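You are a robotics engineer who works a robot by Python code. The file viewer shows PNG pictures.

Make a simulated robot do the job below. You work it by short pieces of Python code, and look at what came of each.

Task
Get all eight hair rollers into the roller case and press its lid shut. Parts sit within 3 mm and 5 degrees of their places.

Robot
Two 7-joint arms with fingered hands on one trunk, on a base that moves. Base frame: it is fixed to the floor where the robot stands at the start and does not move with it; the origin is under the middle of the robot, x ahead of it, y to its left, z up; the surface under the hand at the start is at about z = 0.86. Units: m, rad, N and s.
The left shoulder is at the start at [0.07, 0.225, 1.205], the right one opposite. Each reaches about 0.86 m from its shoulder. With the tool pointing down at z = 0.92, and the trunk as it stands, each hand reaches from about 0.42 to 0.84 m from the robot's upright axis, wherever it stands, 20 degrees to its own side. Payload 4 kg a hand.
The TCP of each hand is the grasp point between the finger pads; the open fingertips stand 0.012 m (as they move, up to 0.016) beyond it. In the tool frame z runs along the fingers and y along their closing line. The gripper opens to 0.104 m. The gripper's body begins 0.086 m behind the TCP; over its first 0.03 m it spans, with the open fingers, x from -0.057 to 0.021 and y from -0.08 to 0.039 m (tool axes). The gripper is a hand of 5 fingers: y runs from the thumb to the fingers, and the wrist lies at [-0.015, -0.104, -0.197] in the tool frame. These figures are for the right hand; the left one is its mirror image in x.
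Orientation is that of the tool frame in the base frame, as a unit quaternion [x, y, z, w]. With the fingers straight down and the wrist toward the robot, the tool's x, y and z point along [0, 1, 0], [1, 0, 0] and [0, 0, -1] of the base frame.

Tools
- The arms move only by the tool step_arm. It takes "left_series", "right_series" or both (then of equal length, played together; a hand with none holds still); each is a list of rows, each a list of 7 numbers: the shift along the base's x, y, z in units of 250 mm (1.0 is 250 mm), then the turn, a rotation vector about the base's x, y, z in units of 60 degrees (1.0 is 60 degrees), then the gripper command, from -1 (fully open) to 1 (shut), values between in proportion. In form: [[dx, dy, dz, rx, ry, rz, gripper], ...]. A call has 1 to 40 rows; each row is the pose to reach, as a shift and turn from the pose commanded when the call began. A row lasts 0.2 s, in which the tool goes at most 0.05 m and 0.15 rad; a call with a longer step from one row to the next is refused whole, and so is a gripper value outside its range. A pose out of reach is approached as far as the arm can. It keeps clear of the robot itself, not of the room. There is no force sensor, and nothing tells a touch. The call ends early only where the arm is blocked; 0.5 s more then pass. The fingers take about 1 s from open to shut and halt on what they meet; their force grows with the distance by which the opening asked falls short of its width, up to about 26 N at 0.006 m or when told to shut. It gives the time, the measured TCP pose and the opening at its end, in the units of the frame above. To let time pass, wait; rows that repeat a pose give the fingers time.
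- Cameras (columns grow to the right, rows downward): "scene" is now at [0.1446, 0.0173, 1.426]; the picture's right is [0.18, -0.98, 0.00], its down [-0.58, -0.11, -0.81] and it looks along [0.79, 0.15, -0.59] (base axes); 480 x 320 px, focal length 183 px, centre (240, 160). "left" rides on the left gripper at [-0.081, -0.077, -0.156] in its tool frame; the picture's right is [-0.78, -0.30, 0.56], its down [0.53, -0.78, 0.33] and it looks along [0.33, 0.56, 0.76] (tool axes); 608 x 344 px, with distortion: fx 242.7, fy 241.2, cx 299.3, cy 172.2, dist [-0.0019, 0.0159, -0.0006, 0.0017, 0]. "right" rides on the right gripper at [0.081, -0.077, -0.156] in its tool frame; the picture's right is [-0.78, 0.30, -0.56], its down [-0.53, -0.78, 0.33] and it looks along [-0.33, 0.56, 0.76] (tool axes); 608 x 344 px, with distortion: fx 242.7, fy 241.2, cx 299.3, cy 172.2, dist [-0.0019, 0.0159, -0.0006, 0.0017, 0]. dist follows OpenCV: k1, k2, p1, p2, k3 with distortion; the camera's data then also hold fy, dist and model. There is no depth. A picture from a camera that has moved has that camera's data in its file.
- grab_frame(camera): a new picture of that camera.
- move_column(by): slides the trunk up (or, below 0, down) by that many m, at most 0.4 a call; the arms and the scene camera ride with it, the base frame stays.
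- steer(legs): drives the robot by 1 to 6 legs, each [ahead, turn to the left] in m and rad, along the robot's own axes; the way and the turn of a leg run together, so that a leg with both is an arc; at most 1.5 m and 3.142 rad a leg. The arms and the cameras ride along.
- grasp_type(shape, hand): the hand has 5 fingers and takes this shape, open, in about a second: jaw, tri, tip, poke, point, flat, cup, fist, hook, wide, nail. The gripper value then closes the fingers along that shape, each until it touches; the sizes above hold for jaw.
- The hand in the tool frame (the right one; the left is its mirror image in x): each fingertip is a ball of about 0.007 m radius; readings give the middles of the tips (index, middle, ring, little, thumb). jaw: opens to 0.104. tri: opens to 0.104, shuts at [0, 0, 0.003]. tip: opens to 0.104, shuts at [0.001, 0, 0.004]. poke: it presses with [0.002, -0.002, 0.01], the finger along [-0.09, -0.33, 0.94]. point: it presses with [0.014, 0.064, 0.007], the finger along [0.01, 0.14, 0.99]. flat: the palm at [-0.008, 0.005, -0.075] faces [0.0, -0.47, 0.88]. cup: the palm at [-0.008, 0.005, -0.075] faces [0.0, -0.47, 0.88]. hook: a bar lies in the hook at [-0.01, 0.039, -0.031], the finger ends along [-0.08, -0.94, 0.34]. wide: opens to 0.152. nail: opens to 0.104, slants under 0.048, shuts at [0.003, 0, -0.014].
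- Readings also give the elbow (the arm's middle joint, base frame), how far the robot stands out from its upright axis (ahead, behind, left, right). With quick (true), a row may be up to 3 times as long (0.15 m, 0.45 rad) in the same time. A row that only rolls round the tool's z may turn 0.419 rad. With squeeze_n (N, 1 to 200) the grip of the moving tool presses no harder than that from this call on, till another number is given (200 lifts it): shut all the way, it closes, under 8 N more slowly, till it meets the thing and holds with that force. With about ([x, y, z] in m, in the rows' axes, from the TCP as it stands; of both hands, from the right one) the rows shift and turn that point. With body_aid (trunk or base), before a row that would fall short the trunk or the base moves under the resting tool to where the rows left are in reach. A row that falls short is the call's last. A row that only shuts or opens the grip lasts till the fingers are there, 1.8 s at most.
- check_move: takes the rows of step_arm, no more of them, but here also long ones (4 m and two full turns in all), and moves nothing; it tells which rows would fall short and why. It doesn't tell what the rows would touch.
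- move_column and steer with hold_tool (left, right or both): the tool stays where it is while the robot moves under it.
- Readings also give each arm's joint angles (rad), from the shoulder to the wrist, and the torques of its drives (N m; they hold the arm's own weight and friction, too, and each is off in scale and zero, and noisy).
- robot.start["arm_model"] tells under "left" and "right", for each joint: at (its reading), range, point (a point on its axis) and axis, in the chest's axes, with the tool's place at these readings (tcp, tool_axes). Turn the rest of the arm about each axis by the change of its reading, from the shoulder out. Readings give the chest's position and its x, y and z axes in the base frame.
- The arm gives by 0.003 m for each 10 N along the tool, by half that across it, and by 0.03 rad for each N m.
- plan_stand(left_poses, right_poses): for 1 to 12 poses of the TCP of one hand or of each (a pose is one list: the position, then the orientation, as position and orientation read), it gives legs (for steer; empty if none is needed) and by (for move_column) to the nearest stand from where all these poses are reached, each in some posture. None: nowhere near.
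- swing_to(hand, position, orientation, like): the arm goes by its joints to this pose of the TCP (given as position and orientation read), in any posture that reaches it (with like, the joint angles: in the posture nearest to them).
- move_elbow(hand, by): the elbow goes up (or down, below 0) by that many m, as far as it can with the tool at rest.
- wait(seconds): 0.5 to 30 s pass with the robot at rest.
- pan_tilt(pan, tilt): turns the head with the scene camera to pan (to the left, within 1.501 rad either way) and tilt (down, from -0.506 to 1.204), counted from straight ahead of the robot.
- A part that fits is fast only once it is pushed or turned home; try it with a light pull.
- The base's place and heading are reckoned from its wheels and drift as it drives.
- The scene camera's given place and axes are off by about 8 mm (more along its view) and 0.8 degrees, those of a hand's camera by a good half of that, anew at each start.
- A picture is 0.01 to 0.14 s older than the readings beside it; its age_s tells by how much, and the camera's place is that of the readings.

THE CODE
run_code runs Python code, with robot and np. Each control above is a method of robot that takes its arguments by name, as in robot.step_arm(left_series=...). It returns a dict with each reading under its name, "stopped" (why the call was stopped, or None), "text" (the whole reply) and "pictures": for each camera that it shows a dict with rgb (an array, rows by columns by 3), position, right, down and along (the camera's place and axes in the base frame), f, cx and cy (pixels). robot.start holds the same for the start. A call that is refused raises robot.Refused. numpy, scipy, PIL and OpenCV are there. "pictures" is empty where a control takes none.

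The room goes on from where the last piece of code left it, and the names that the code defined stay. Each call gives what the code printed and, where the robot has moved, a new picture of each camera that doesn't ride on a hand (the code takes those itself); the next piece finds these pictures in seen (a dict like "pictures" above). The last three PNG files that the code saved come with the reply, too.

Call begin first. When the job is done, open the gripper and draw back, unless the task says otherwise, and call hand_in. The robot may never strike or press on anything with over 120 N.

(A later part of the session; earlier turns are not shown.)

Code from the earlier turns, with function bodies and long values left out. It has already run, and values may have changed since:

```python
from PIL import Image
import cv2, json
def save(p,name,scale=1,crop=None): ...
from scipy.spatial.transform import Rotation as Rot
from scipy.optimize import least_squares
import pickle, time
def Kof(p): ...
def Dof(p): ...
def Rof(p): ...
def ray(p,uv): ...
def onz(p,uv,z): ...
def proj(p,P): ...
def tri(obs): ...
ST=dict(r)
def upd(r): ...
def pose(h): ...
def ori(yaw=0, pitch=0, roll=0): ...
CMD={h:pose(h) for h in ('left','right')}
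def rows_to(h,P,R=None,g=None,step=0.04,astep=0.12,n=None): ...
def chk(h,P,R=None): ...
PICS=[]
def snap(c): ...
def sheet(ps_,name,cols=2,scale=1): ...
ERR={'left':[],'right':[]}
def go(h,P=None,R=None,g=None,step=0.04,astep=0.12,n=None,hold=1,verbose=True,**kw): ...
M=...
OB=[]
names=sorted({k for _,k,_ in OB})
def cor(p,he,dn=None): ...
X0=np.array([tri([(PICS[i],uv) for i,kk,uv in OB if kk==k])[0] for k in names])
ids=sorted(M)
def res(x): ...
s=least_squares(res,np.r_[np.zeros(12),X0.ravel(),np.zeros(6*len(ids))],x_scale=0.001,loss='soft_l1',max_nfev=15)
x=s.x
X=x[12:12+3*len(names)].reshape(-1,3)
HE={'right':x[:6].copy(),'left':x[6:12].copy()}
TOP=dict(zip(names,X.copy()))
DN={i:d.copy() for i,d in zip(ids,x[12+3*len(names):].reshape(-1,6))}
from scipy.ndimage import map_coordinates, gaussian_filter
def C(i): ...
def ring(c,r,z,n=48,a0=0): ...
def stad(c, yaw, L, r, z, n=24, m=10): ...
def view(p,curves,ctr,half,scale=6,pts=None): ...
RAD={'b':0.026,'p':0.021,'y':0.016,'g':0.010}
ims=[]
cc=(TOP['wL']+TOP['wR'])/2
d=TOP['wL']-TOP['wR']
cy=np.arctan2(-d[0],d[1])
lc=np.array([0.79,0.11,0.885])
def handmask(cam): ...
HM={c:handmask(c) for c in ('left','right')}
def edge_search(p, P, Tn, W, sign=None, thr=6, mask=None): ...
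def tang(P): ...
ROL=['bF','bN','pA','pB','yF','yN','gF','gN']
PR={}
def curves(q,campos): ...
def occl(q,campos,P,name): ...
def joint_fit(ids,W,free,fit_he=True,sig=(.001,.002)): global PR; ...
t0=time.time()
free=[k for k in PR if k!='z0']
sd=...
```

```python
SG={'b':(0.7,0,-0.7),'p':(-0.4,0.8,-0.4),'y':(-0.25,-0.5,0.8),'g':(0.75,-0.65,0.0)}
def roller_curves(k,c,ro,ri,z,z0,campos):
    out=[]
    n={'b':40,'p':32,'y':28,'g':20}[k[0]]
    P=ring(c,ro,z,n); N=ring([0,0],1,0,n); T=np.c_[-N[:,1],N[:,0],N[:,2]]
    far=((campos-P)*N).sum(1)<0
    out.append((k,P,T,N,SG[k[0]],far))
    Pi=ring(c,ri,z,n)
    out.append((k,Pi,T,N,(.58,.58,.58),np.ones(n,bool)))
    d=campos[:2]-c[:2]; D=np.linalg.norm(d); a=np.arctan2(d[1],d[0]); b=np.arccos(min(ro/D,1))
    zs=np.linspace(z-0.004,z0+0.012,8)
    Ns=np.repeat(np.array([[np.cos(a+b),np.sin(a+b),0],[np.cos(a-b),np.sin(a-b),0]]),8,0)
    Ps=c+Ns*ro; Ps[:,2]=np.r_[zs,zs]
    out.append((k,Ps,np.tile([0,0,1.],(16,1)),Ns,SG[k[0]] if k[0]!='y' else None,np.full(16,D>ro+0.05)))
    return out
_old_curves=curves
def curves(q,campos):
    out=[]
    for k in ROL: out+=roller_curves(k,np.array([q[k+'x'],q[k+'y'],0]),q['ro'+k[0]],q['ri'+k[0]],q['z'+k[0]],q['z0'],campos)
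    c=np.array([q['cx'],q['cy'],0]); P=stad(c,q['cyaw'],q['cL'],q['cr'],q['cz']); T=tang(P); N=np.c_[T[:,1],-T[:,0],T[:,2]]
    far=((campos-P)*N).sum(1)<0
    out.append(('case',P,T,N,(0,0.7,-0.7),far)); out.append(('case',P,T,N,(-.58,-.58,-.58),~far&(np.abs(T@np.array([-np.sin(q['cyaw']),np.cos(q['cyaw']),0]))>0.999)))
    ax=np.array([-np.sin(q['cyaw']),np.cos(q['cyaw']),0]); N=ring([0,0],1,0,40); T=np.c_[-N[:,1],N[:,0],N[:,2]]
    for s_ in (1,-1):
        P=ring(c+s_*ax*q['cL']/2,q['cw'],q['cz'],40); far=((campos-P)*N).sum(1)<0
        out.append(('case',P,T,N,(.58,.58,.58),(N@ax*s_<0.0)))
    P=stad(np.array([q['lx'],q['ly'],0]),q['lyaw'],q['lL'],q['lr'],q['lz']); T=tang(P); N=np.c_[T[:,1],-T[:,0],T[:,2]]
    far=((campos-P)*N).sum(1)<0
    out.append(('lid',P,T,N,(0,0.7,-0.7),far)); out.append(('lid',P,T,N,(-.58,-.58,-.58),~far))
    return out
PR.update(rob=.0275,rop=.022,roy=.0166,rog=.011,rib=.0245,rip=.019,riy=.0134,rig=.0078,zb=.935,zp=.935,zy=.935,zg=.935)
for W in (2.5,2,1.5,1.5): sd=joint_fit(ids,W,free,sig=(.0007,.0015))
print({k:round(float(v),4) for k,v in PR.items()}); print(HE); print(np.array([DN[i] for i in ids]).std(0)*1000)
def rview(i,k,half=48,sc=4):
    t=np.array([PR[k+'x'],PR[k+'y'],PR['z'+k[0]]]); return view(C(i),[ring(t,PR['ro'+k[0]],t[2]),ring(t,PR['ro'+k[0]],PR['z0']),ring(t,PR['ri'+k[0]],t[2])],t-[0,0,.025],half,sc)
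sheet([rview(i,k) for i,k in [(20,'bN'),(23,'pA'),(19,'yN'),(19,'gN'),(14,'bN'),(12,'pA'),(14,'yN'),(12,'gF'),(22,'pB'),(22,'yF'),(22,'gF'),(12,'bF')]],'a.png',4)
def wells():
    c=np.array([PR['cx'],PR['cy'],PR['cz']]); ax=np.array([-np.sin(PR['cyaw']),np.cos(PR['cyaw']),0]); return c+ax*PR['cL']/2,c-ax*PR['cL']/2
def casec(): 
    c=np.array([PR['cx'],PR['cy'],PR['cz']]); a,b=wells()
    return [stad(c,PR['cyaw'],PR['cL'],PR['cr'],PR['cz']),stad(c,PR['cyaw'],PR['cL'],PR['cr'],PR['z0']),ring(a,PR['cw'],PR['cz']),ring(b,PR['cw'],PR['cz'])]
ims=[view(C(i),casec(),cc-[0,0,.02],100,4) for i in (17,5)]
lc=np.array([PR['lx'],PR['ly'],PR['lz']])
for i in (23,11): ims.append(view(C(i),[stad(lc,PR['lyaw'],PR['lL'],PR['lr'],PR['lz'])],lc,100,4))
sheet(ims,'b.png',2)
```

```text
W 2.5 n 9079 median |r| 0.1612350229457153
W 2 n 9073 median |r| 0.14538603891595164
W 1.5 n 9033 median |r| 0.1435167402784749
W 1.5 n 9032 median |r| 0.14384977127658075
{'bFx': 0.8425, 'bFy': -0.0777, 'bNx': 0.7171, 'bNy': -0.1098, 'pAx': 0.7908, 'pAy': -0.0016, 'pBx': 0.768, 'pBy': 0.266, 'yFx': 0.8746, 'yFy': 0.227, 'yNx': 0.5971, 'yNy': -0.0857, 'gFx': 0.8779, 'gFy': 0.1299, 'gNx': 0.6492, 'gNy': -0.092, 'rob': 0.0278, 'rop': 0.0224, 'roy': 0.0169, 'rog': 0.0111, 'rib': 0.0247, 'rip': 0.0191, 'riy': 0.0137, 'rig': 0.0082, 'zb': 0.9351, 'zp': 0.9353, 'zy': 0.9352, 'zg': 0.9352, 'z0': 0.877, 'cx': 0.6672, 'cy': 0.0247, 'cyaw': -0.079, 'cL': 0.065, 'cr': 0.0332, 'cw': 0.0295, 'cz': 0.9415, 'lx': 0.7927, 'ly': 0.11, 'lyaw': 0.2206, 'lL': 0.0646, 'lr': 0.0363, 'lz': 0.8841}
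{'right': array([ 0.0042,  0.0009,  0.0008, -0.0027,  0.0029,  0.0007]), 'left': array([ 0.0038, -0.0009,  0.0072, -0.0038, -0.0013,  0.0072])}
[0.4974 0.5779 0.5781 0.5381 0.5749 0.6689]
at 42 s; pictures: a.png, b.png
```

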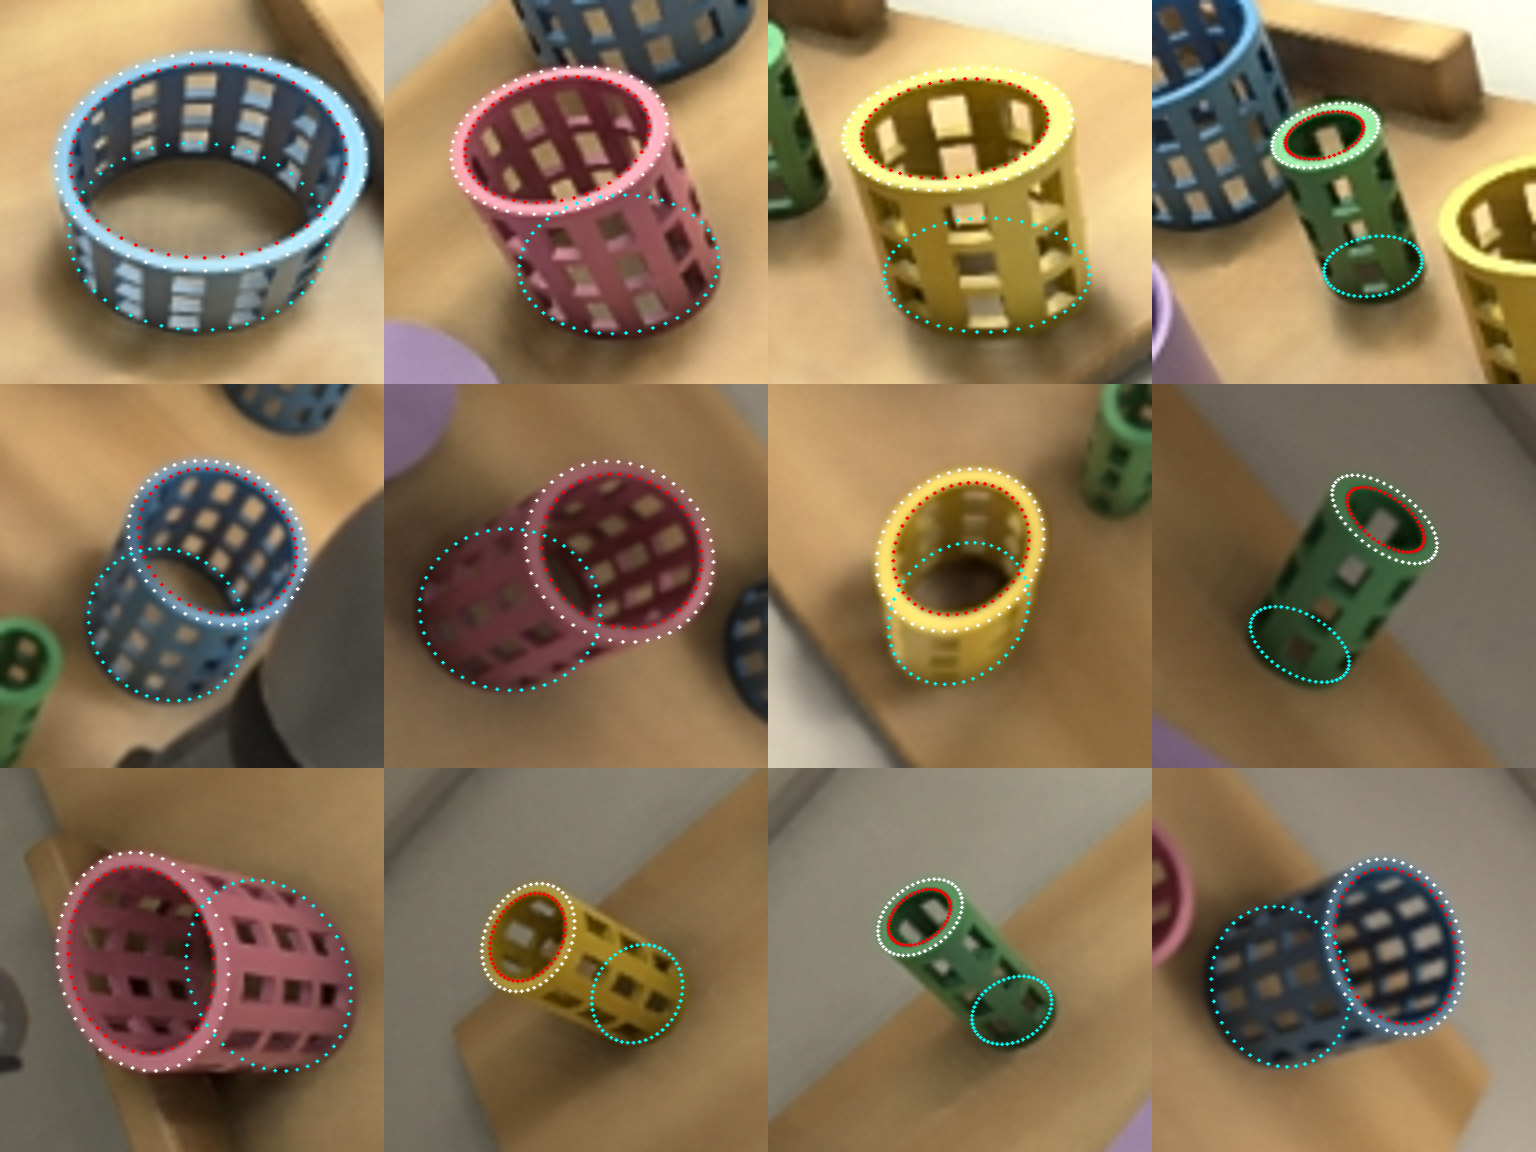

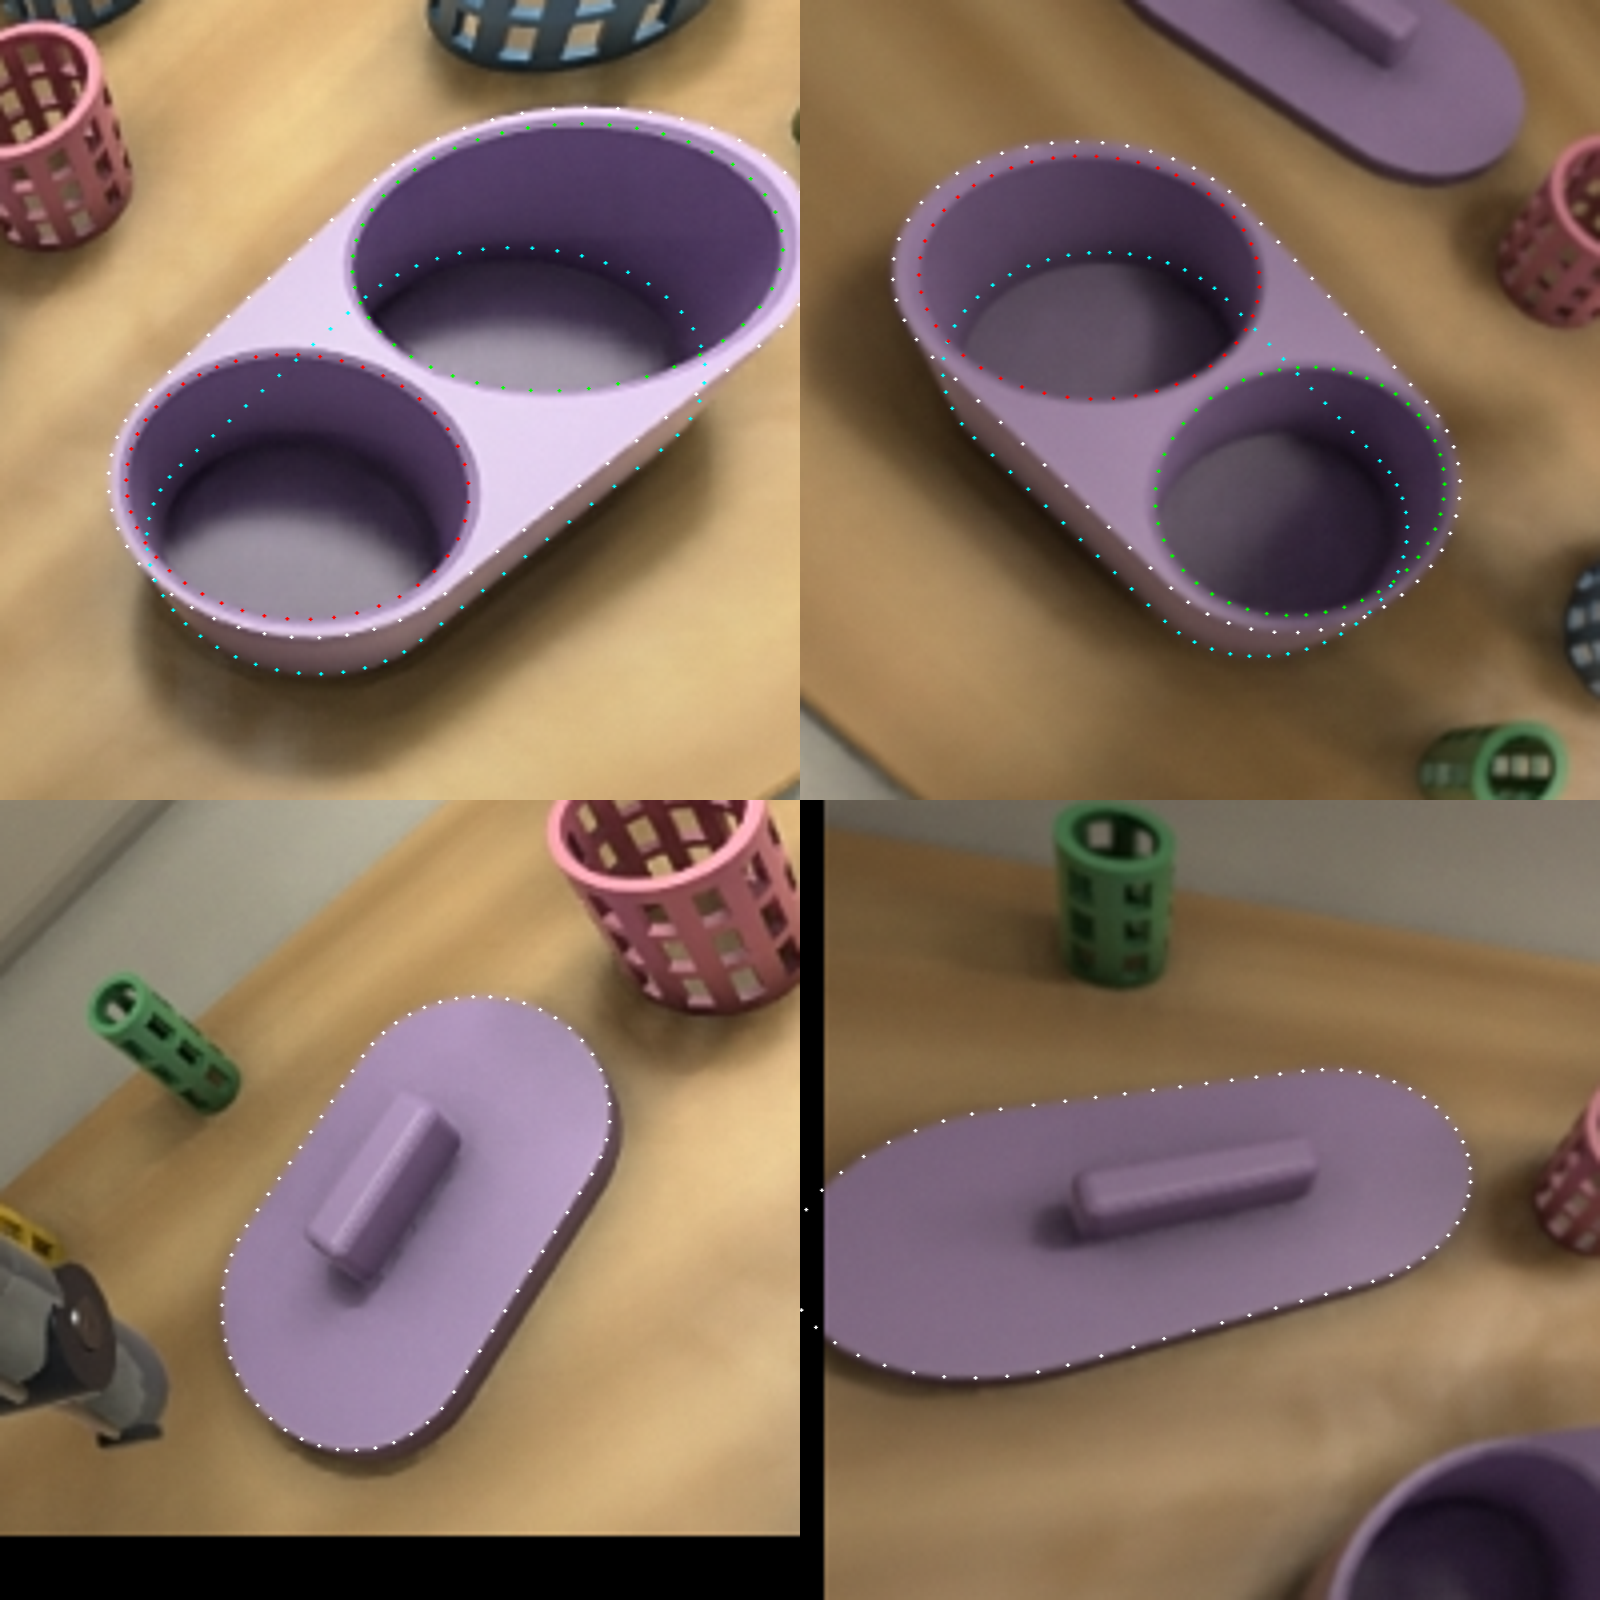

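```python
# mean camera-in-tool for the given camera poses, so a TCP pose can be derived from a picture
CT={}
for c in ('left','right'):
    L=[p for p in PICS if p['cam']==c]
    t=np.mean([p['tcp'][1].inv().apply(p['position']-p['tcp'][0]) for p in L],0)
    q=Rot.concatenate([p['tcp'][1].inv()*Rot.from_matrix(Rof(p)) for p in L]).mean()
    CT[c]=(t,q); print(c,t,q.as_matrix().T)
print({h:np.mean(ERR[h],0) for h in ERR},{h:np.std(ERR[h],0) for h in ERR})
print('z0 check')
Po,Ro=np.array([0.745,0.19,1.03]),ori(-65,32,0)
chk('left',Po,Ro)
r=go('left',(0.72,0.22,1.06),ori(-40,20,-10))
r=go('left',Po,Ro,g=0.8,hold=3); print(ST['left_joint angles'],ST['left_elbow'])
p=snap('left'); save(p,'a.png',2)
```

```text
left [-0.0824 -0.0771 -0.1556] [[-0.7758 -0.2971  0.5566]
 [ 0.5355 -0.7767  0.3318]
 [ 0.3338  0.5554  0.7616]]
right [ 0.0816 -0.0779 -0.1558] [[-0.7759  0.2956 -0.5573]
 [-0.5347 -0.7769  0.3323]
 [-0.3347  0.5559  0.7609]]
{'left': array([ 0.83  , -0.51  , -0.17  , -0.004 ,  0.0615,  0.1073]), 'right': array([-0.9286,  0.4286,  0.4286, -0.3532, -0.0071,  0.1032])} {'left': array([1.3031, 1.6447, 1.0845, 0.0902, 0.1208, 0.1228]), 'right': array([0.5897, 0.654 , 0.7796, 0.109 , 0.1991, 0.1498])}
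z0 check
every row is in reach
left fingertips at the last pose, as now bent (base frame): [[0.759, 0.139, 1.058], [0.776, 0.146, 1.058], [0.753, 0.233, 1.073], [0.761, 0.241, 1.078], [0.724, 0.234, 0.997]]
left at [0.7193 0.2187 1.0589] err mm [-0.7 -1.3 -1.1] rot [0.18 0.15 0.13] open 0.1021 t 43.7
left at [0.7464 0.1879 1.0298] err mm [ 1.4 -2.1 -0.2] rot [ 0.15 -0.2   0.19] open 0.0135 t 45.6
[1.03, 0.88, -0.929, 1.417, 2.142, -0.881, -1.03] [0.3854, 0.4719, 1.1055]
at 46 s; pictures: scene, a.png
```

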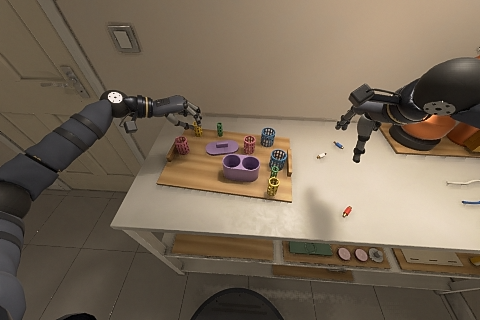

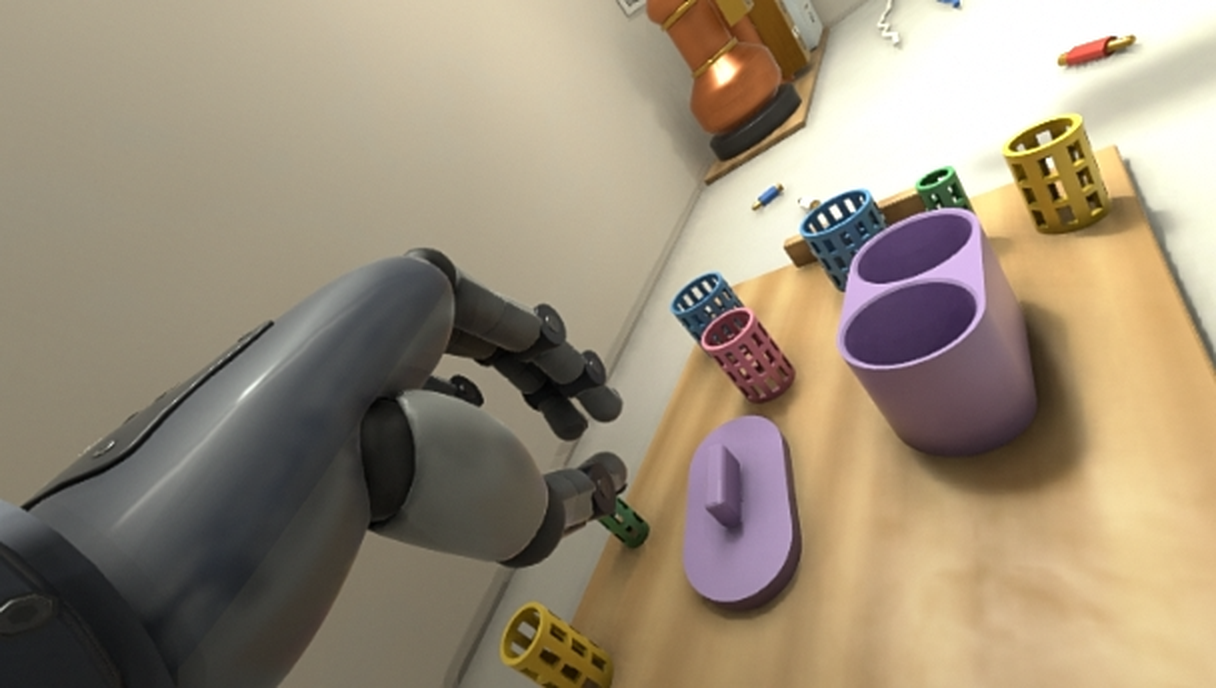

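```python
def resync(h):
    e=np.mean(ERR[h],0); P,R=CMD[h]; CMD[h]=(P+e[:3]/1000,Rot.from_rotvec(np.radians(e[3:]))*R); ERR[h]=[x-e for x in ERR[h]]; print('resync',h,e,len(ERR[h]))
resync('right'); resync('left')
def gw(w): return float(np.clip(1-2*w/0.104,-1,1))
def rpos(k): return np.array([PR[k+'x'],PR[k+'y'],PR['z'+k[0]]])
r=go('right',rpos('bN')+[0,0,0.06],ori(30))
for w in (0.02,0.033,0.044,0.055,0.072):
    r=go('right',g=gw(w),hold=2); print(w,ST['right_fingertips'][0],ST['right_fingertips'][1],ST['right_fingertips'][4])
print(ST['right_joint angles'])
a=snap('left');b=snap('right'); save(a,'a.png',2); save(b,'b.png',2)
```

```text
resync right [-0.9286  0.4286  0.4286 -0.3532 -0.0071  0.1032] 7
resync left [ 0.75   -0.7083 -0.25    0.0248  0.0472  0.1163] 12
right at [ 0.7139 -0.1093  0.9968] err mm [-3.2  0.5  1.7] rot [ 0.26 -0.02 -0.  ] open 0.1013 t 47.5
right at [ 0.7144 -0.109   0.9965] err mm [-2.7  0.8  1.4] rot [ 0.26 -0.02 -0.16] open 0.0184 t 49.8
0.02 [0.0091, 0.0169, 0.0041] [-0.0093, 0.0179, 0.004] [0.0007, -0.0178, 0.0035]
right at [ 0.7144 -0.109   0.9966] err mm [-2.7  0.8  1.5] rot [ 0.26 -0.02 -0.16] open 0.0316 t 51.0
0.033 [0.0087, 0.023, 0.0031] [-0.0094, 0.0242, 0.0042] [0.0001, -0.024, 0.0032]
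right at [ 0.7144 -0.109   0.9966] err mm [-2.7  0.8  1.5] rot [ 0.26 -0.02 -0.16] open 0.0432 t 52.2
0.044 [0.009, 0.0289, 0.0048] [-0.0097, 0.0291, 0.0045] [0.0004, -0.0298, 0.0028]
right at [ 0.7144 -0.109   0.9965] err mm [-2.7  0.8  1.4] rot [ 0.26 -0.02 -0.16] open 0.0534 t 53.4
0.055 [0.0094, 0.0358, 0.0038] [-0.0092, 0.0343, 0.0039] [-0.0009, -0.0357, 0.0021]
right at [ 0.7144 -0.109   0.9966] err mm [-2.7  0.8  1.5] rot [ 0.26 -0.02 -0.16] open 0.0716 t 54.6
0.072 [0.0088, 0.0428, 0.004] [-0.0088, 0.0433, 0.0042] [-0.0005, -0.044, 0.0029]
[1.756, 0.702, -1.871, 1.738, -1.852, 0.819, -2.466]
at 55 s; pictures: scene, a.png, b.png
```

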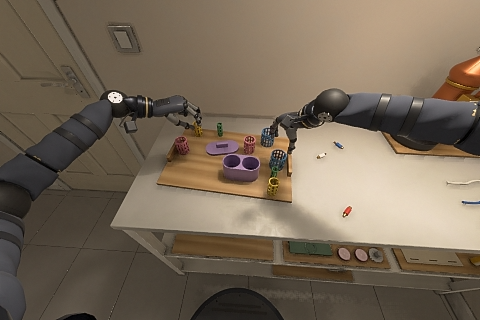

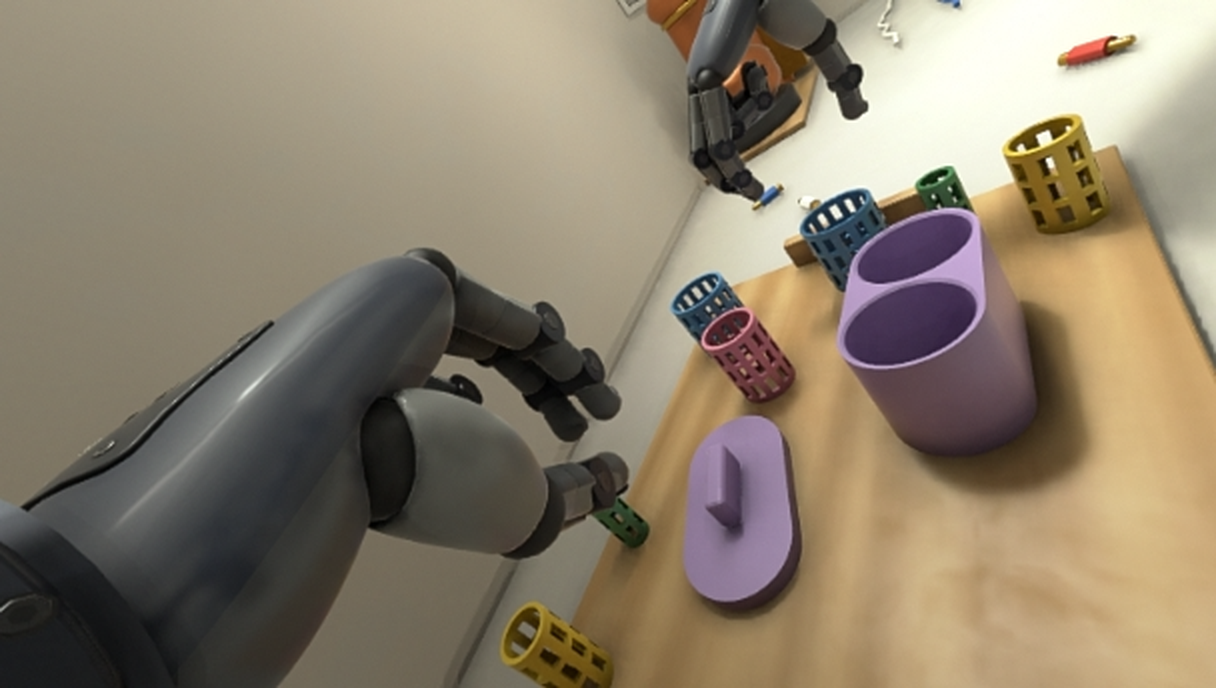

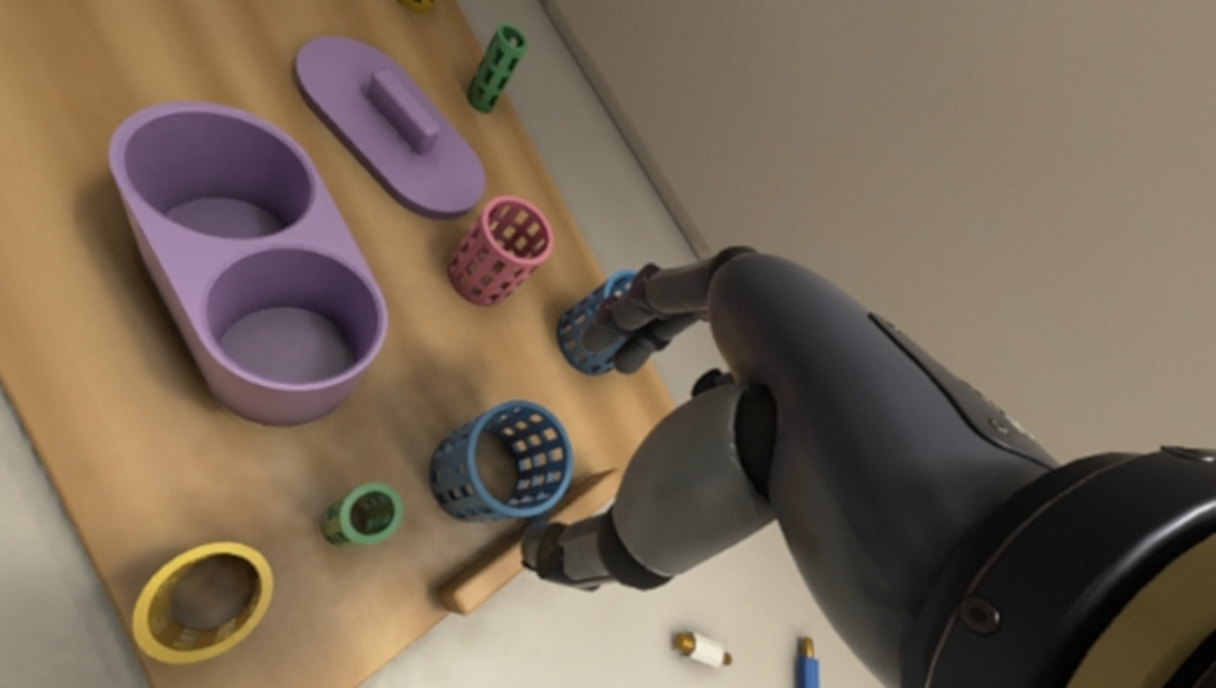

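```python
STATIC=set(ROL)|{'case','lid'}
def locate(p,Ws=(3,2,1.5),use=None,mask=None,verbose=True):
    use=STATIC if use is None else use
    i=p['id']; he=HE[p['cam']]; DN[i]=np.zeros(6)
    for W in Ws:
        pc=C(p); U=[];Nn=[];PP=[]
        for nm,P,T,N,sg,vis in curves(PR,pc['position']):
            if nm not in use: continue
            u,n,ok=edge_search(pc,(P,T),N,W,sg,mask=HM[p['cam']] if mask is None else mask); ok&=vis&~occl(PR,pc['position'],P,nm)
            U.append(u[ok]);Nn.append(n[ok]);PP.append(P[ok])
        U,Nn,PP=map(np.concatenate,(U,Nn,PP))
        f=lambda d:np.r_[((proj(cor(p,he,d),PP)-U)*Nn).sum(1)/.5,d[:3]/.001,d[3:]/.0015]
        s=least_squares(f,DN[i],x_scale=.001,loss='cauchy',max_nfev=20); DN[i]=s.x
    if verbose: print('locate',p['cam'],i,'n',len(U),'med',round(np.median(np.abs(s.fun[:-6]))*.5,2),'dn',np.round(s.x*1000,1))
    return C(p)
def tcp_of(p):
    q=cor(p,np.zeros(6),DN.get(p['id'])); t,R=CT[p['cam']]; Rt=Rot.from_matrix(Rof(q))*R.inv(); return q['position']-Rt.apply(t),Rt
locate(a);locate(b)
t,R=tcp_of(b); print('tcp by camera',t,'cmd',CMD['right'][0],'read',pose('right')[0],np.degrees((R*CMD['right'][1].inv()).as_rotvec()))
def tipcurves(p,h,t,R):
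    out=[]
    for j in (0,1,4):
        c=t+R.apply(ST[h+'_fingertips'][j]); d=c-p['position']; d/=np.linalg.norm(d); e1=np.cross(d,[0,0,1]);e1/=np.linalg.norm(e1);e2=np.cross(d,e1); an=np.linspace(0,6.283,20,endpoint=False)
        out.append(c+0.007*(np.outer(np.cos(an),e1)+np.outer(np.sin(an),e2)))
    return out
sheet([view(C(x),tipcurves(C(x),'right',t,R),t,h_,int(800/2/h_)) for x,h_ in ((a,50),(b,100))],'a.png',2)
```

```text
locate left 26 n 508 med 0.17 dn [-0.1  0.3  1.8  1.8  1.7  0.3]
locate right 27 n 435 med 0.15 dn [-0.5  0.1  0.3 -1.3 -0.5  0.2]
tcp by camera [ 0.7148 -0.1084  0.996 ] cmd [ 0.7171 -0.1098  0.9951] read [ 0.7144 -0.109   0.9966] [ 0.212  -0.0326 -0.0577]
at 55 s; pictures: a.png
```

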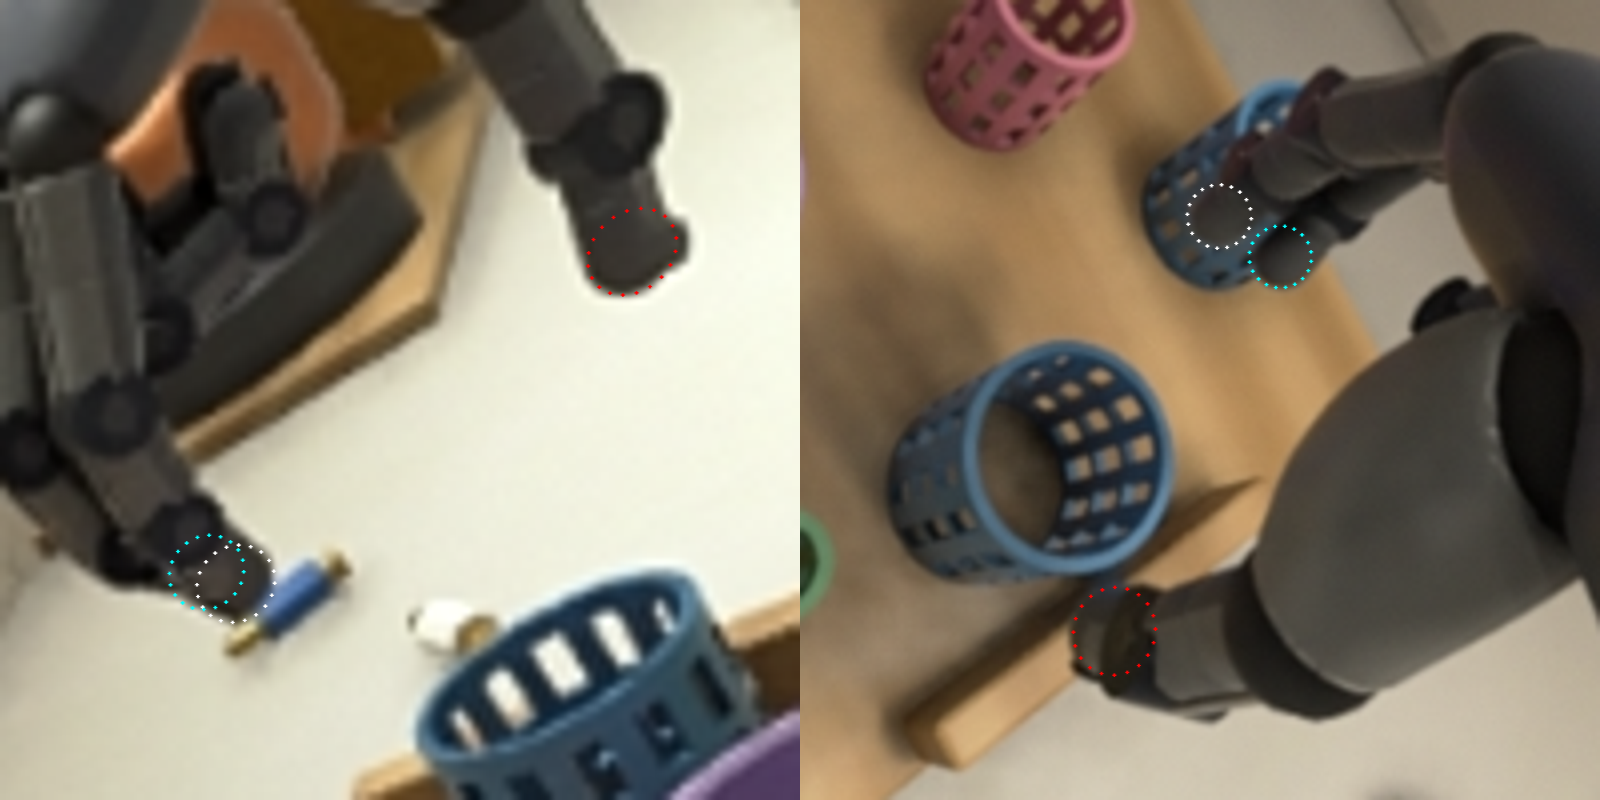

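```python
OTH={'left':'right','right':'left'}
def meas(h,verbose=False):
    p=snap(h); locate(p,verbose=verbose); t,R=tcp_of(p); return p,t,R
def servo(h,P,R=None,tol=0.0007,n=3,step=0.02,first=True):
    P=np.array(P,float); R=CMD[h][1] if R is None else R
    if first:
        r=go(h,P+OFF[h],R,step=step,hold=2,verbose=False)
        if r['bad']: raise RuntimeError('bad move')
    for i in range(n+1):
        p,t,Rm=meas(h); e=t-P
        print(' servo',i,'cam err',np.round(e*1000,1),'read err',np.round((pose(h)[0]-P)*1000,1),'rot',np.round(np.degrees((Rm*R.inv()).as_rotvec()),2))
        OFF[h]=CMD[h][0]-t
        if np.linalg.norm(e*[1,1,.6])<tol or i==n: break
        r=go(h,CMD[h][0]-e,hold=2,verbose=False)
        if r['bad']: raise RuntimeError('bad move')
    return p
OFF={'left':np.zeros(3),'right':np.zeros(3)}
k='bN'; Rg=ori(30); G=rpos(k)+[0,0,-0.005]-Rg.apply([0,0.0002,0])
servo('right',G+[0,0,0.025],Rg,tol=0.001)
STATIC.discard(k)
b=servo('right',G,Rg,step=0.01)
a=snap('left'); locate(a)
t,R=tcp_of(b)
sheet([view(C(x),[],t,h_,int(800/2/h_)) for x,h_ in ((a,50),(b,100))],'a.png',2)
```

```text
servo 0 cam err [-0.8  1.7  0.6] read err [-0.2  1.6  0.7] rot [ 0.1  -0.08 -0.05]
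 servo 1 cam err [-0.6 -0.6  0.5] read err [-0.  -1.7 -0.4] rot [ 0.16 -0.09 -0.05]
 servo 0 cam err [ 0.2 -0.7 -1.1] read err [ 1.4 -1.7 -2. ] rot [ 0.32  0.06 -0.02]
 servo 1 cam err [-0.4  0.1 -0.2] read err [-0.3 -0.7 -0.3] rot [ 0.31  0.09 -0.04]
locate left 32 n 433 med 0.17 dn [-0.1  0.3  1.8  1.5  1.6  0.1]
at 58 s; pictures: scene, a.png
```

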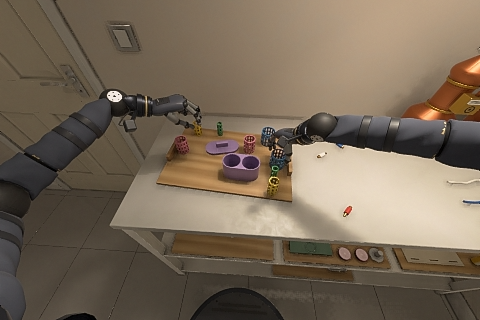

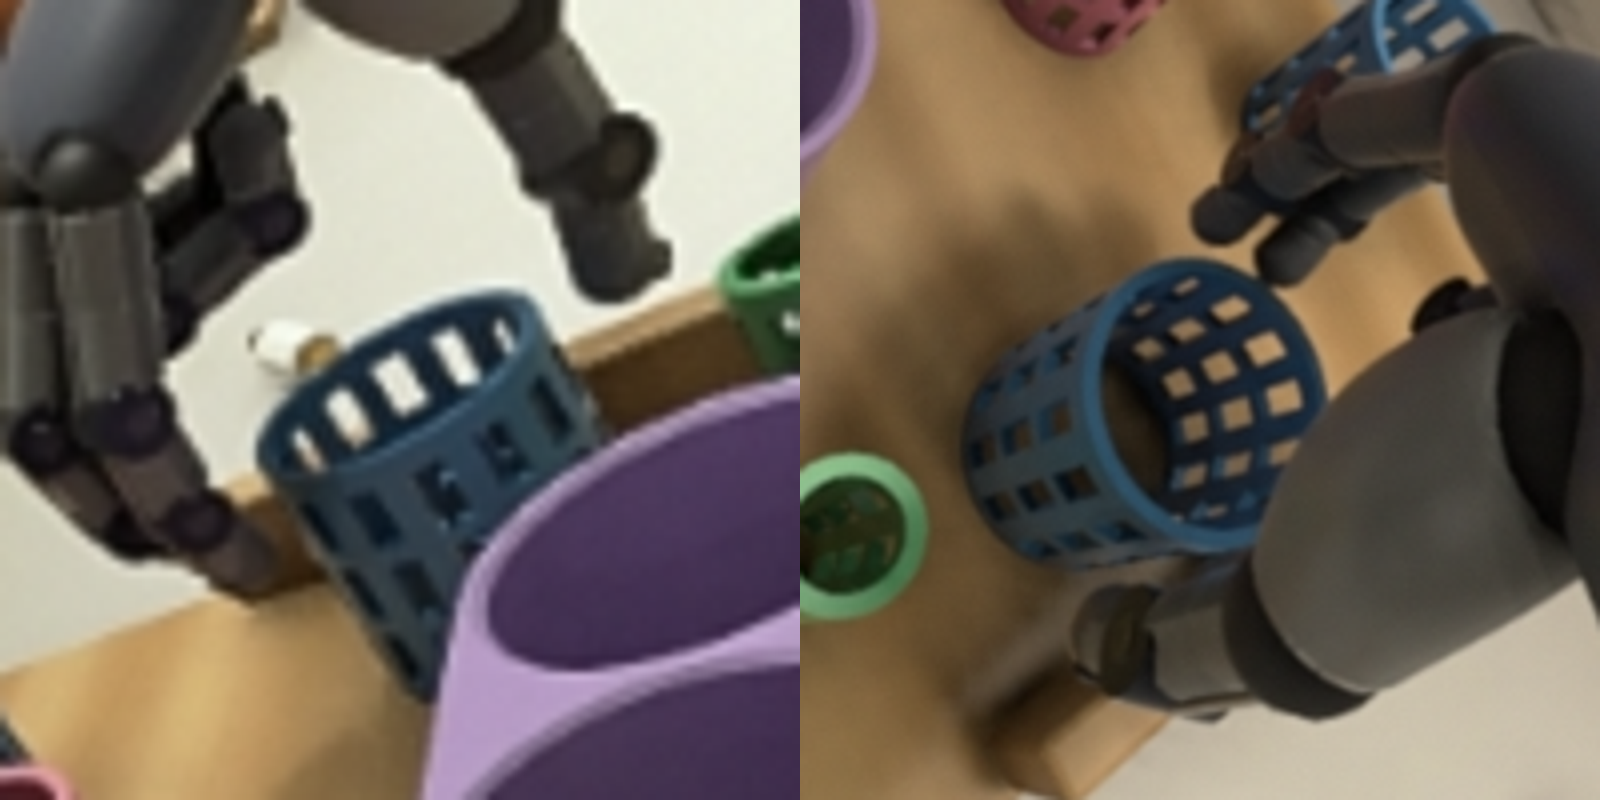

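```python
RO={'b':.0277,'p':.0222,'y':.0167,'g':.0111}; RI={'b':.0247,'p':.0191,'y':.0137,'g':.0082}; HR=0.061
def held_curves(col,x,campos):
    c=x[:3]; Rr=Rot.from_rotvec([x[3],x[4],0]); cp=Rr.inv().apply(campos-c); ro=RO[col]; n=48
    N=ring([0,0],1,0,n); T=np.c_[-N[:,1],N[:,0],N[:,2]]; far=((cp-N*ro)*N).sum(1)<0
    out=[('top',N*ro,T,N,SG[col],far),('in',N*RI[col],T,N,(.58,.58,.58),np.ones(n,bool)),('bot',N*ro-[0,0,HR],T,N,SG[col],~far)]
    D=np.linalg.norm(cp[:2]); a=np.arctan2(cp[1],cp[0]); b=np.arccos(min(ro/D,1)); zs=np.linspace(-0.003,-HR+0.003,16)
    Ns=np.repeat(np.array([[np.cos(a+b),np.sin(a+b),0],[np.cos(a-b),np.sin(a-b),0]]),16,0); Ps=Ns*ro; Ps[:,2]=np.r_[zs,zs]
    out.append(('side',Ps,np.tile([0,0,1.],(32,1)),Ns,SG[col],np.ones(32,bool)))
    return [(nm,Rr.apply(P)+c,Rr.apply(T_),Rr.apply(N_),sg,v) for nm,P,T_,N_,sg,v in out]
def iscol(rgb,col):
    r,g,b=[rgb[...,i].astype(float)+2 for i in range(3)]
    if col=='b': return (b>r*1.1)&(g>r*1.03)
    if col=='p': return (r>g*1.22)&(b>g*0.9)&(r>b*1.12)
    if col=='g': return (g>r*1.12)&(g>b*1.1)
    if col=='y': return (g>b*1.55)&(g>r*0.76)
def fit_held(col,pics,x0,Ws=(4,3,2,1.5),zmin=None,prior=(.004,.08),verbose=True):
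    x=np.array(x0,float); cams=[C(p) for p in pics]
    for W in Ws:
        obs=[]
        for pc in cams:
            U=[];Nn=[];OK=[]
            for nm,P,T,N,sg,vis in held_curves(col,x,pc['position']):
                u,n,ok=edge_search(pc,(P,T),N,W,sg,thr=4); ok&=vis
                ins=u+n*(1.3 if nm=='in' else -1.5); ii=np.clip(ins.round().astype(int),0,[607,343]); ok&=iscol(pc['rgb'][ii[:,1],ii[:,0]],col)
                if nm!='in':
                    ins=u+n*2.5; ii=np.clip(ins.round().astype(int),0,[607,343]); ok&=~iscol(pc['rgb'][ii[:,1],ii[:,0]],col)
                if zmin is not None: ok&=P[:,2]>zmin
                U.append(u);Nn.append(n);OK.append(ok)
            ok=np.concatenate(OK); obs.append((np.concatenate(U)[ok],np.concatenate(Nn)[ok],ok))
        def f(x):
            o=[((proj(pc,np.concatenate([c[1] for c in held_curves(col,x,pc['position'])])[ok])-u)*n).sum(1)/(0.25*W) for pc,(u,n,ok) in zip(cams,obs)]
            return np.r_[np.concatenate(o),(x[:3]-x0[:3])/prior[0],(x[3:]-x0[3:])/prior[1]]
        s=least_squares(f,x,x_scale=[.001]*3+[.02]*2,loss='cauchy',max_nfev=25); x=s.x
    bot=x[:3]+Rot.from_rotvec([x[3],x[4],0]).apply([0,0,-HR])
    if verbose: print('held top',x[:3],'bot',bot,'tilt deg',np.round(np.degrees(x[3:]),1),'n',[len(o[0]) for o in obs],'med',round(np.median(np.abs(s.fun[:-5]))*.25*W,2))
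    return x,bot
def show_held(col,pics,x,name='a.png',extra=[],halfs=None):
    ims=[]
    for j,p in enumerate(pics):
        pc=C(p); cs=held_curves(col,x,pc['position']); ctr=x[:3]-[0,0,.035]
        d=np.linalg.norm(ctr-pc['position']); h_=halfs[j] if halfs else (80 if d<0.24 else 66)
        im=view(pc,[np.concatenate([c[1][c[5]][::2] for c in cs])]+extra,ctr,h_,int(np.ceil(780/2/h_)))
        ims.append(cv2.resize(im,(780,780),interpolation=cv2.INTER_AREA))
    sheet(ims,name,2)
def tips(h): print('tips',[ST[h+'_fingertips'][j] for j in (0,1,4)],'open',ST[h+'_opening'])
r=go('right',g=1.0,hold=2,squeeze_n=6); tips('right')
a=snap('left');locate(a);b,t,R=meas('right')
x,bot=fit_held('b',[a,b],np.r_[rpos(k),0,0])
r=go('right',CMD['right'][0]+[0,0,0.08],step=0.01,hold=2); tips('right')
a=snap('left');locate(a);b,t,R=meas('right')
x,bot=fit_held('b',[a,b],np.r_[t+[0,0,0.005],0,0]); print('in hand',R.inv().apply(x[:3]-t))
fit_held('b',[a],x);fit_held('b',[b],x)
show_held('b',[a,b],x)
```

```text
right at [ 0.7166 -0.1106  0.9297] err mm [-1.6 -0.3 -0.3] rot [ 0.16  0.04 -0.1 ] open 0.0493 t 60.5
tips [[0.0088, 0.0304, 0.0041], [-0.0086, 0.0309, 0.0041], [0.0, -0.0337, 0.0028]] open 0.0493
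locate left 33 n 432 med 0.18 dn [-0.1  0.3  1.8  1.7  1.8  0.1]
held top [ 0.7157 -0.1104  0.9351] bot [ 0.7153 -0.11    0.8741] tilt deg [0.4 0.3] n [62, 62] med 0.15
right at [ 0.7167 -0.1114  1.0112] err mm [-1.5 -1.1  1.2] rot [ 0.16  0.04 -0.1 ] open 0.0494 t 62.8
tips [[0.0094, 0.0305, 0.0046], [-0.0086, 0.0309, 0.0041], [0.0, -0.0337, 0.0028]] open 0.0494
locate left 35 n 443 med 0.16 dn [-0.1  0.3  1.7  1.6  1.6  0.1]
held top [ 0.716  -0.1103  1.0168] bot [ 0.7148 -0.1089  0.9558] tilt deg [1.3 1.2] n [107, 51] med 0.29
in hand [-0.0006 -0.0008 -0.0055]
held top [ 0.7162 -0.1107  1.0165] bot [ 0.7148 -0.1089  0.9556] tilt deg [1.7 1.4] n [107] med 0.31
held top [ 0.7155 -0.1102  1.0177] bot [ 0.7144 -0.109   0.9568] tilt deg [1.1 1. ] n [51] med 0.15
at 63 s; pictures: scene, a.png
```

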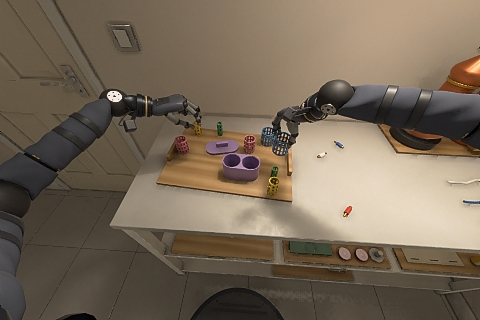

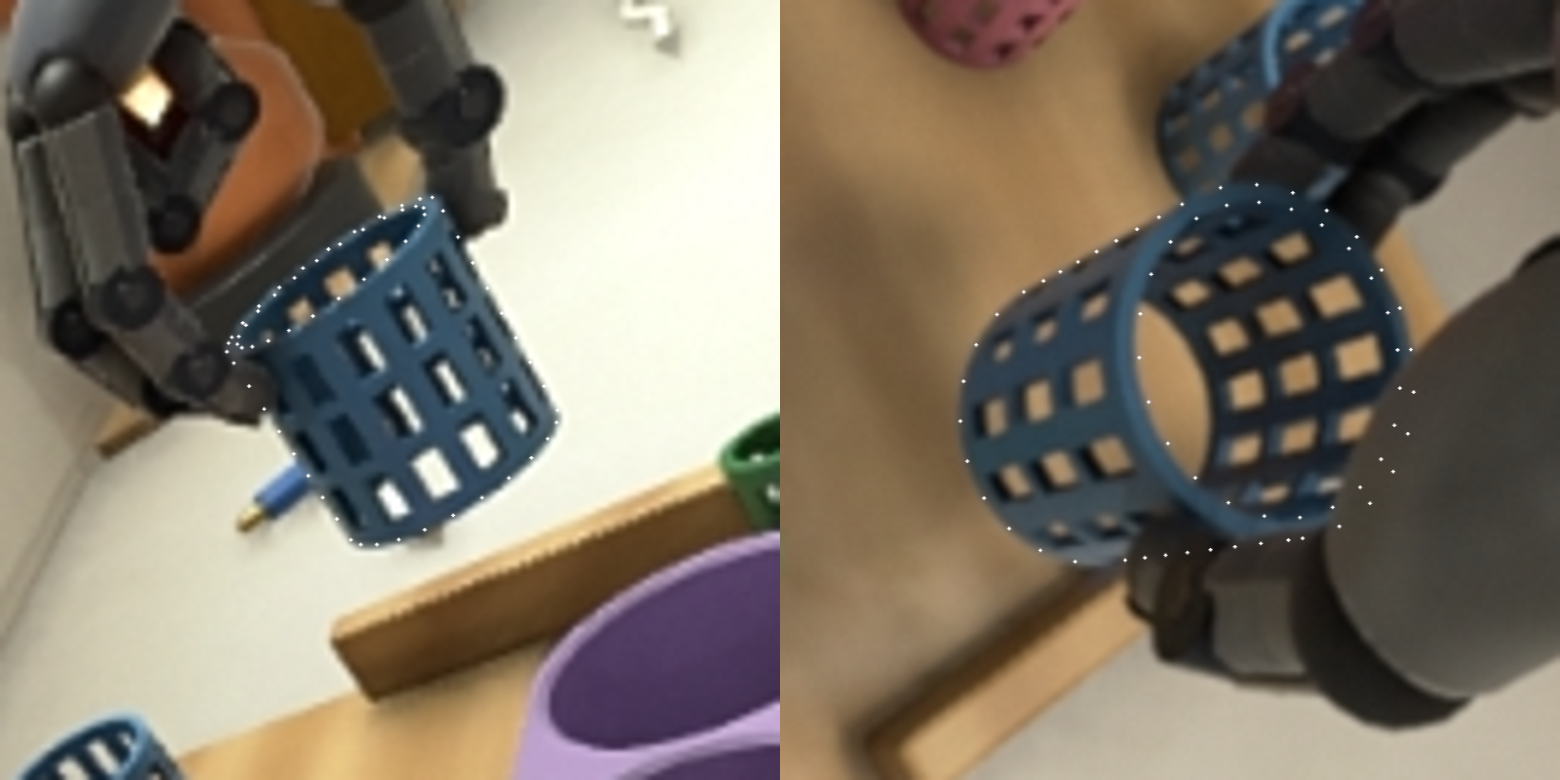

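```python
HELD={}
def set_held(h,col,x,t,R):
    HELD[h]=dict(col=col,p=R.inv().apply(x[:3]-t),ax=R.inv().apply(Rot.from_rotvec([x[3],x[4],0]).apply([0,0,1.])))
def pred_held(h,t,R):
    H=HELD[h]; ax=R.apply(H['ax']); return np.r_[t+R.apply(H['p']),-ax[1],ax[0]]
def hull_mask(p,x,col):
    pc=C(p); P=np.concatenate([c[1] for c in held_curves(col,x,pc['position'])]); P=np.r_[P,ring(x[:3],RO[col]+.025,x[2]-.015,16),ring(x[:3],RO[col]+.03,x[2]+.06,16)]
    m=np.zeros((344,608),np.uint8); n0=len(P)-32
    cv2.fillConvexPoly(m,cv2.convexHull(proj(pc,P[:n0]).astype(np.int32)),1)
    if p['cam']!=p.get('holder'): cv2.fillConvexPoly(m,cv2.convexHull(proj(pc,P[n0:]).astype(np.int32)),1)
    return cv2.dilate(m,np.ones((7,7),np.uint8))|HM[p['cam']]
def look_held(h,zmin=None,verbose=True,update=True):
    col=HELD[h]['col']; b=snap(h); a=snap(OTH[h]); a['holder']=b['holder']=h
    t,R=tcp_of(b); x0=pred_held(h,t,R)
    for p in (a,b): locate(p,mask=hull_mask(p,x0,col),verbose=False)
    t,R=tcp_of(b); x0=pred_held(h,t,R); OFF[h]=CMD[h][0]-t
    x,bot=fit_held(col,[a,b],x0,Ws=(3,2,1.5),zmin=zmin,prior=(.002,.03),verbose=verbose)
    if verbose: print('   vs predicted',np.round((x-x0)[:3]*1000,1),np.round(np.degrees((x-x0)[3:]),1))
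    if update: set_held(h,col,x,t,R)
    return a,b,x,bot
def align(h,target,n=4,tol=0.0006,zmin=None,tilt=True):
    # target: wanted place of the roller's bottom centre
    for i in range(n+1):
        a,b,x,bot=look_held(h,zmin=zmin,verbose=False); e=bot-target
        print(' align',i,'bot err',np.round(e*1000,1),'tilt',np.round(np.degrees(x[3:]),1))
        if (np.linalg.norm(e[:2])<tol and abs(e[2])<0.002 and (not tilt or np.degrees(np.linalg.norm(x[3:]))<0.9)) or i==n: break
        P,R=CMD[h]; dR=Rot.from_rotvec([-x[3],-x[4],0]) if tilt and np.degrees(np.linalg.norm(x[3:]))>0.6 else Rot.identity()
        t=P-OFF[h]; Pn=bot+dR.apply(t-bot)-e+OFF[h]
        r=go(h,Pn,dR*R,step=0.01,hold=2,verbose=False)
        if r['bad']: raise RuntimeError('bad')
    return a,b,x,bot
def carry(h,target,R=None,step=0.025):
    H=HELD[h]; R=CMD[h][1] if R is None else R
    ax=R.apply(H['ax']); R=Rot.from_rotvec(np.cross(ax,[0,0,1.]))*R
    P=np.array(target)-R.apply(H['p']-H['ax']*HR)+OFF[h]
    r=go(h,P,R,step=step,astep=0.08,hold=2)
    if r['bad']: raise RuntimeError('bad')
set_held('right','b',x,t,R)
WL,WR=wells(); print(WL,WR)
carry('right',WL+[0,0,0.015])
a,b,x,bot=align('right',WL+[0,0,0.005])
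show_held('b',[a,b],x,extra=[ring(WL,PR['cw'],WL[2])])
```

```text
[0.6698 0.0571 0.9415] [ 0.6647 -0.0077  0.9415]
right at [0.6719 0.0581 1.0143] err mm [-0.1  0.7  2.2] rot [0.38 0.27 0.  ] open 0.0494 t 65.1
 align 0 bot err [ 1.3  1.5 12.1] tilt [0.3 0.1]
 align 1 bot err [ 0.  -1.6 -0.8] tilt [-0.6  0.1]
 align 2 bot err [ 1.5 -1.  -0.2] tilt [-0.4 -1. ]
 align 3 bot err [-0.8  0.2 -0.7] tilt [-0.1  0.1]
 align 4 bot err [-0.7 -0.   0.2] tilt [-0.3  0.3]
at 68 s; pictures: scene, a.png
```

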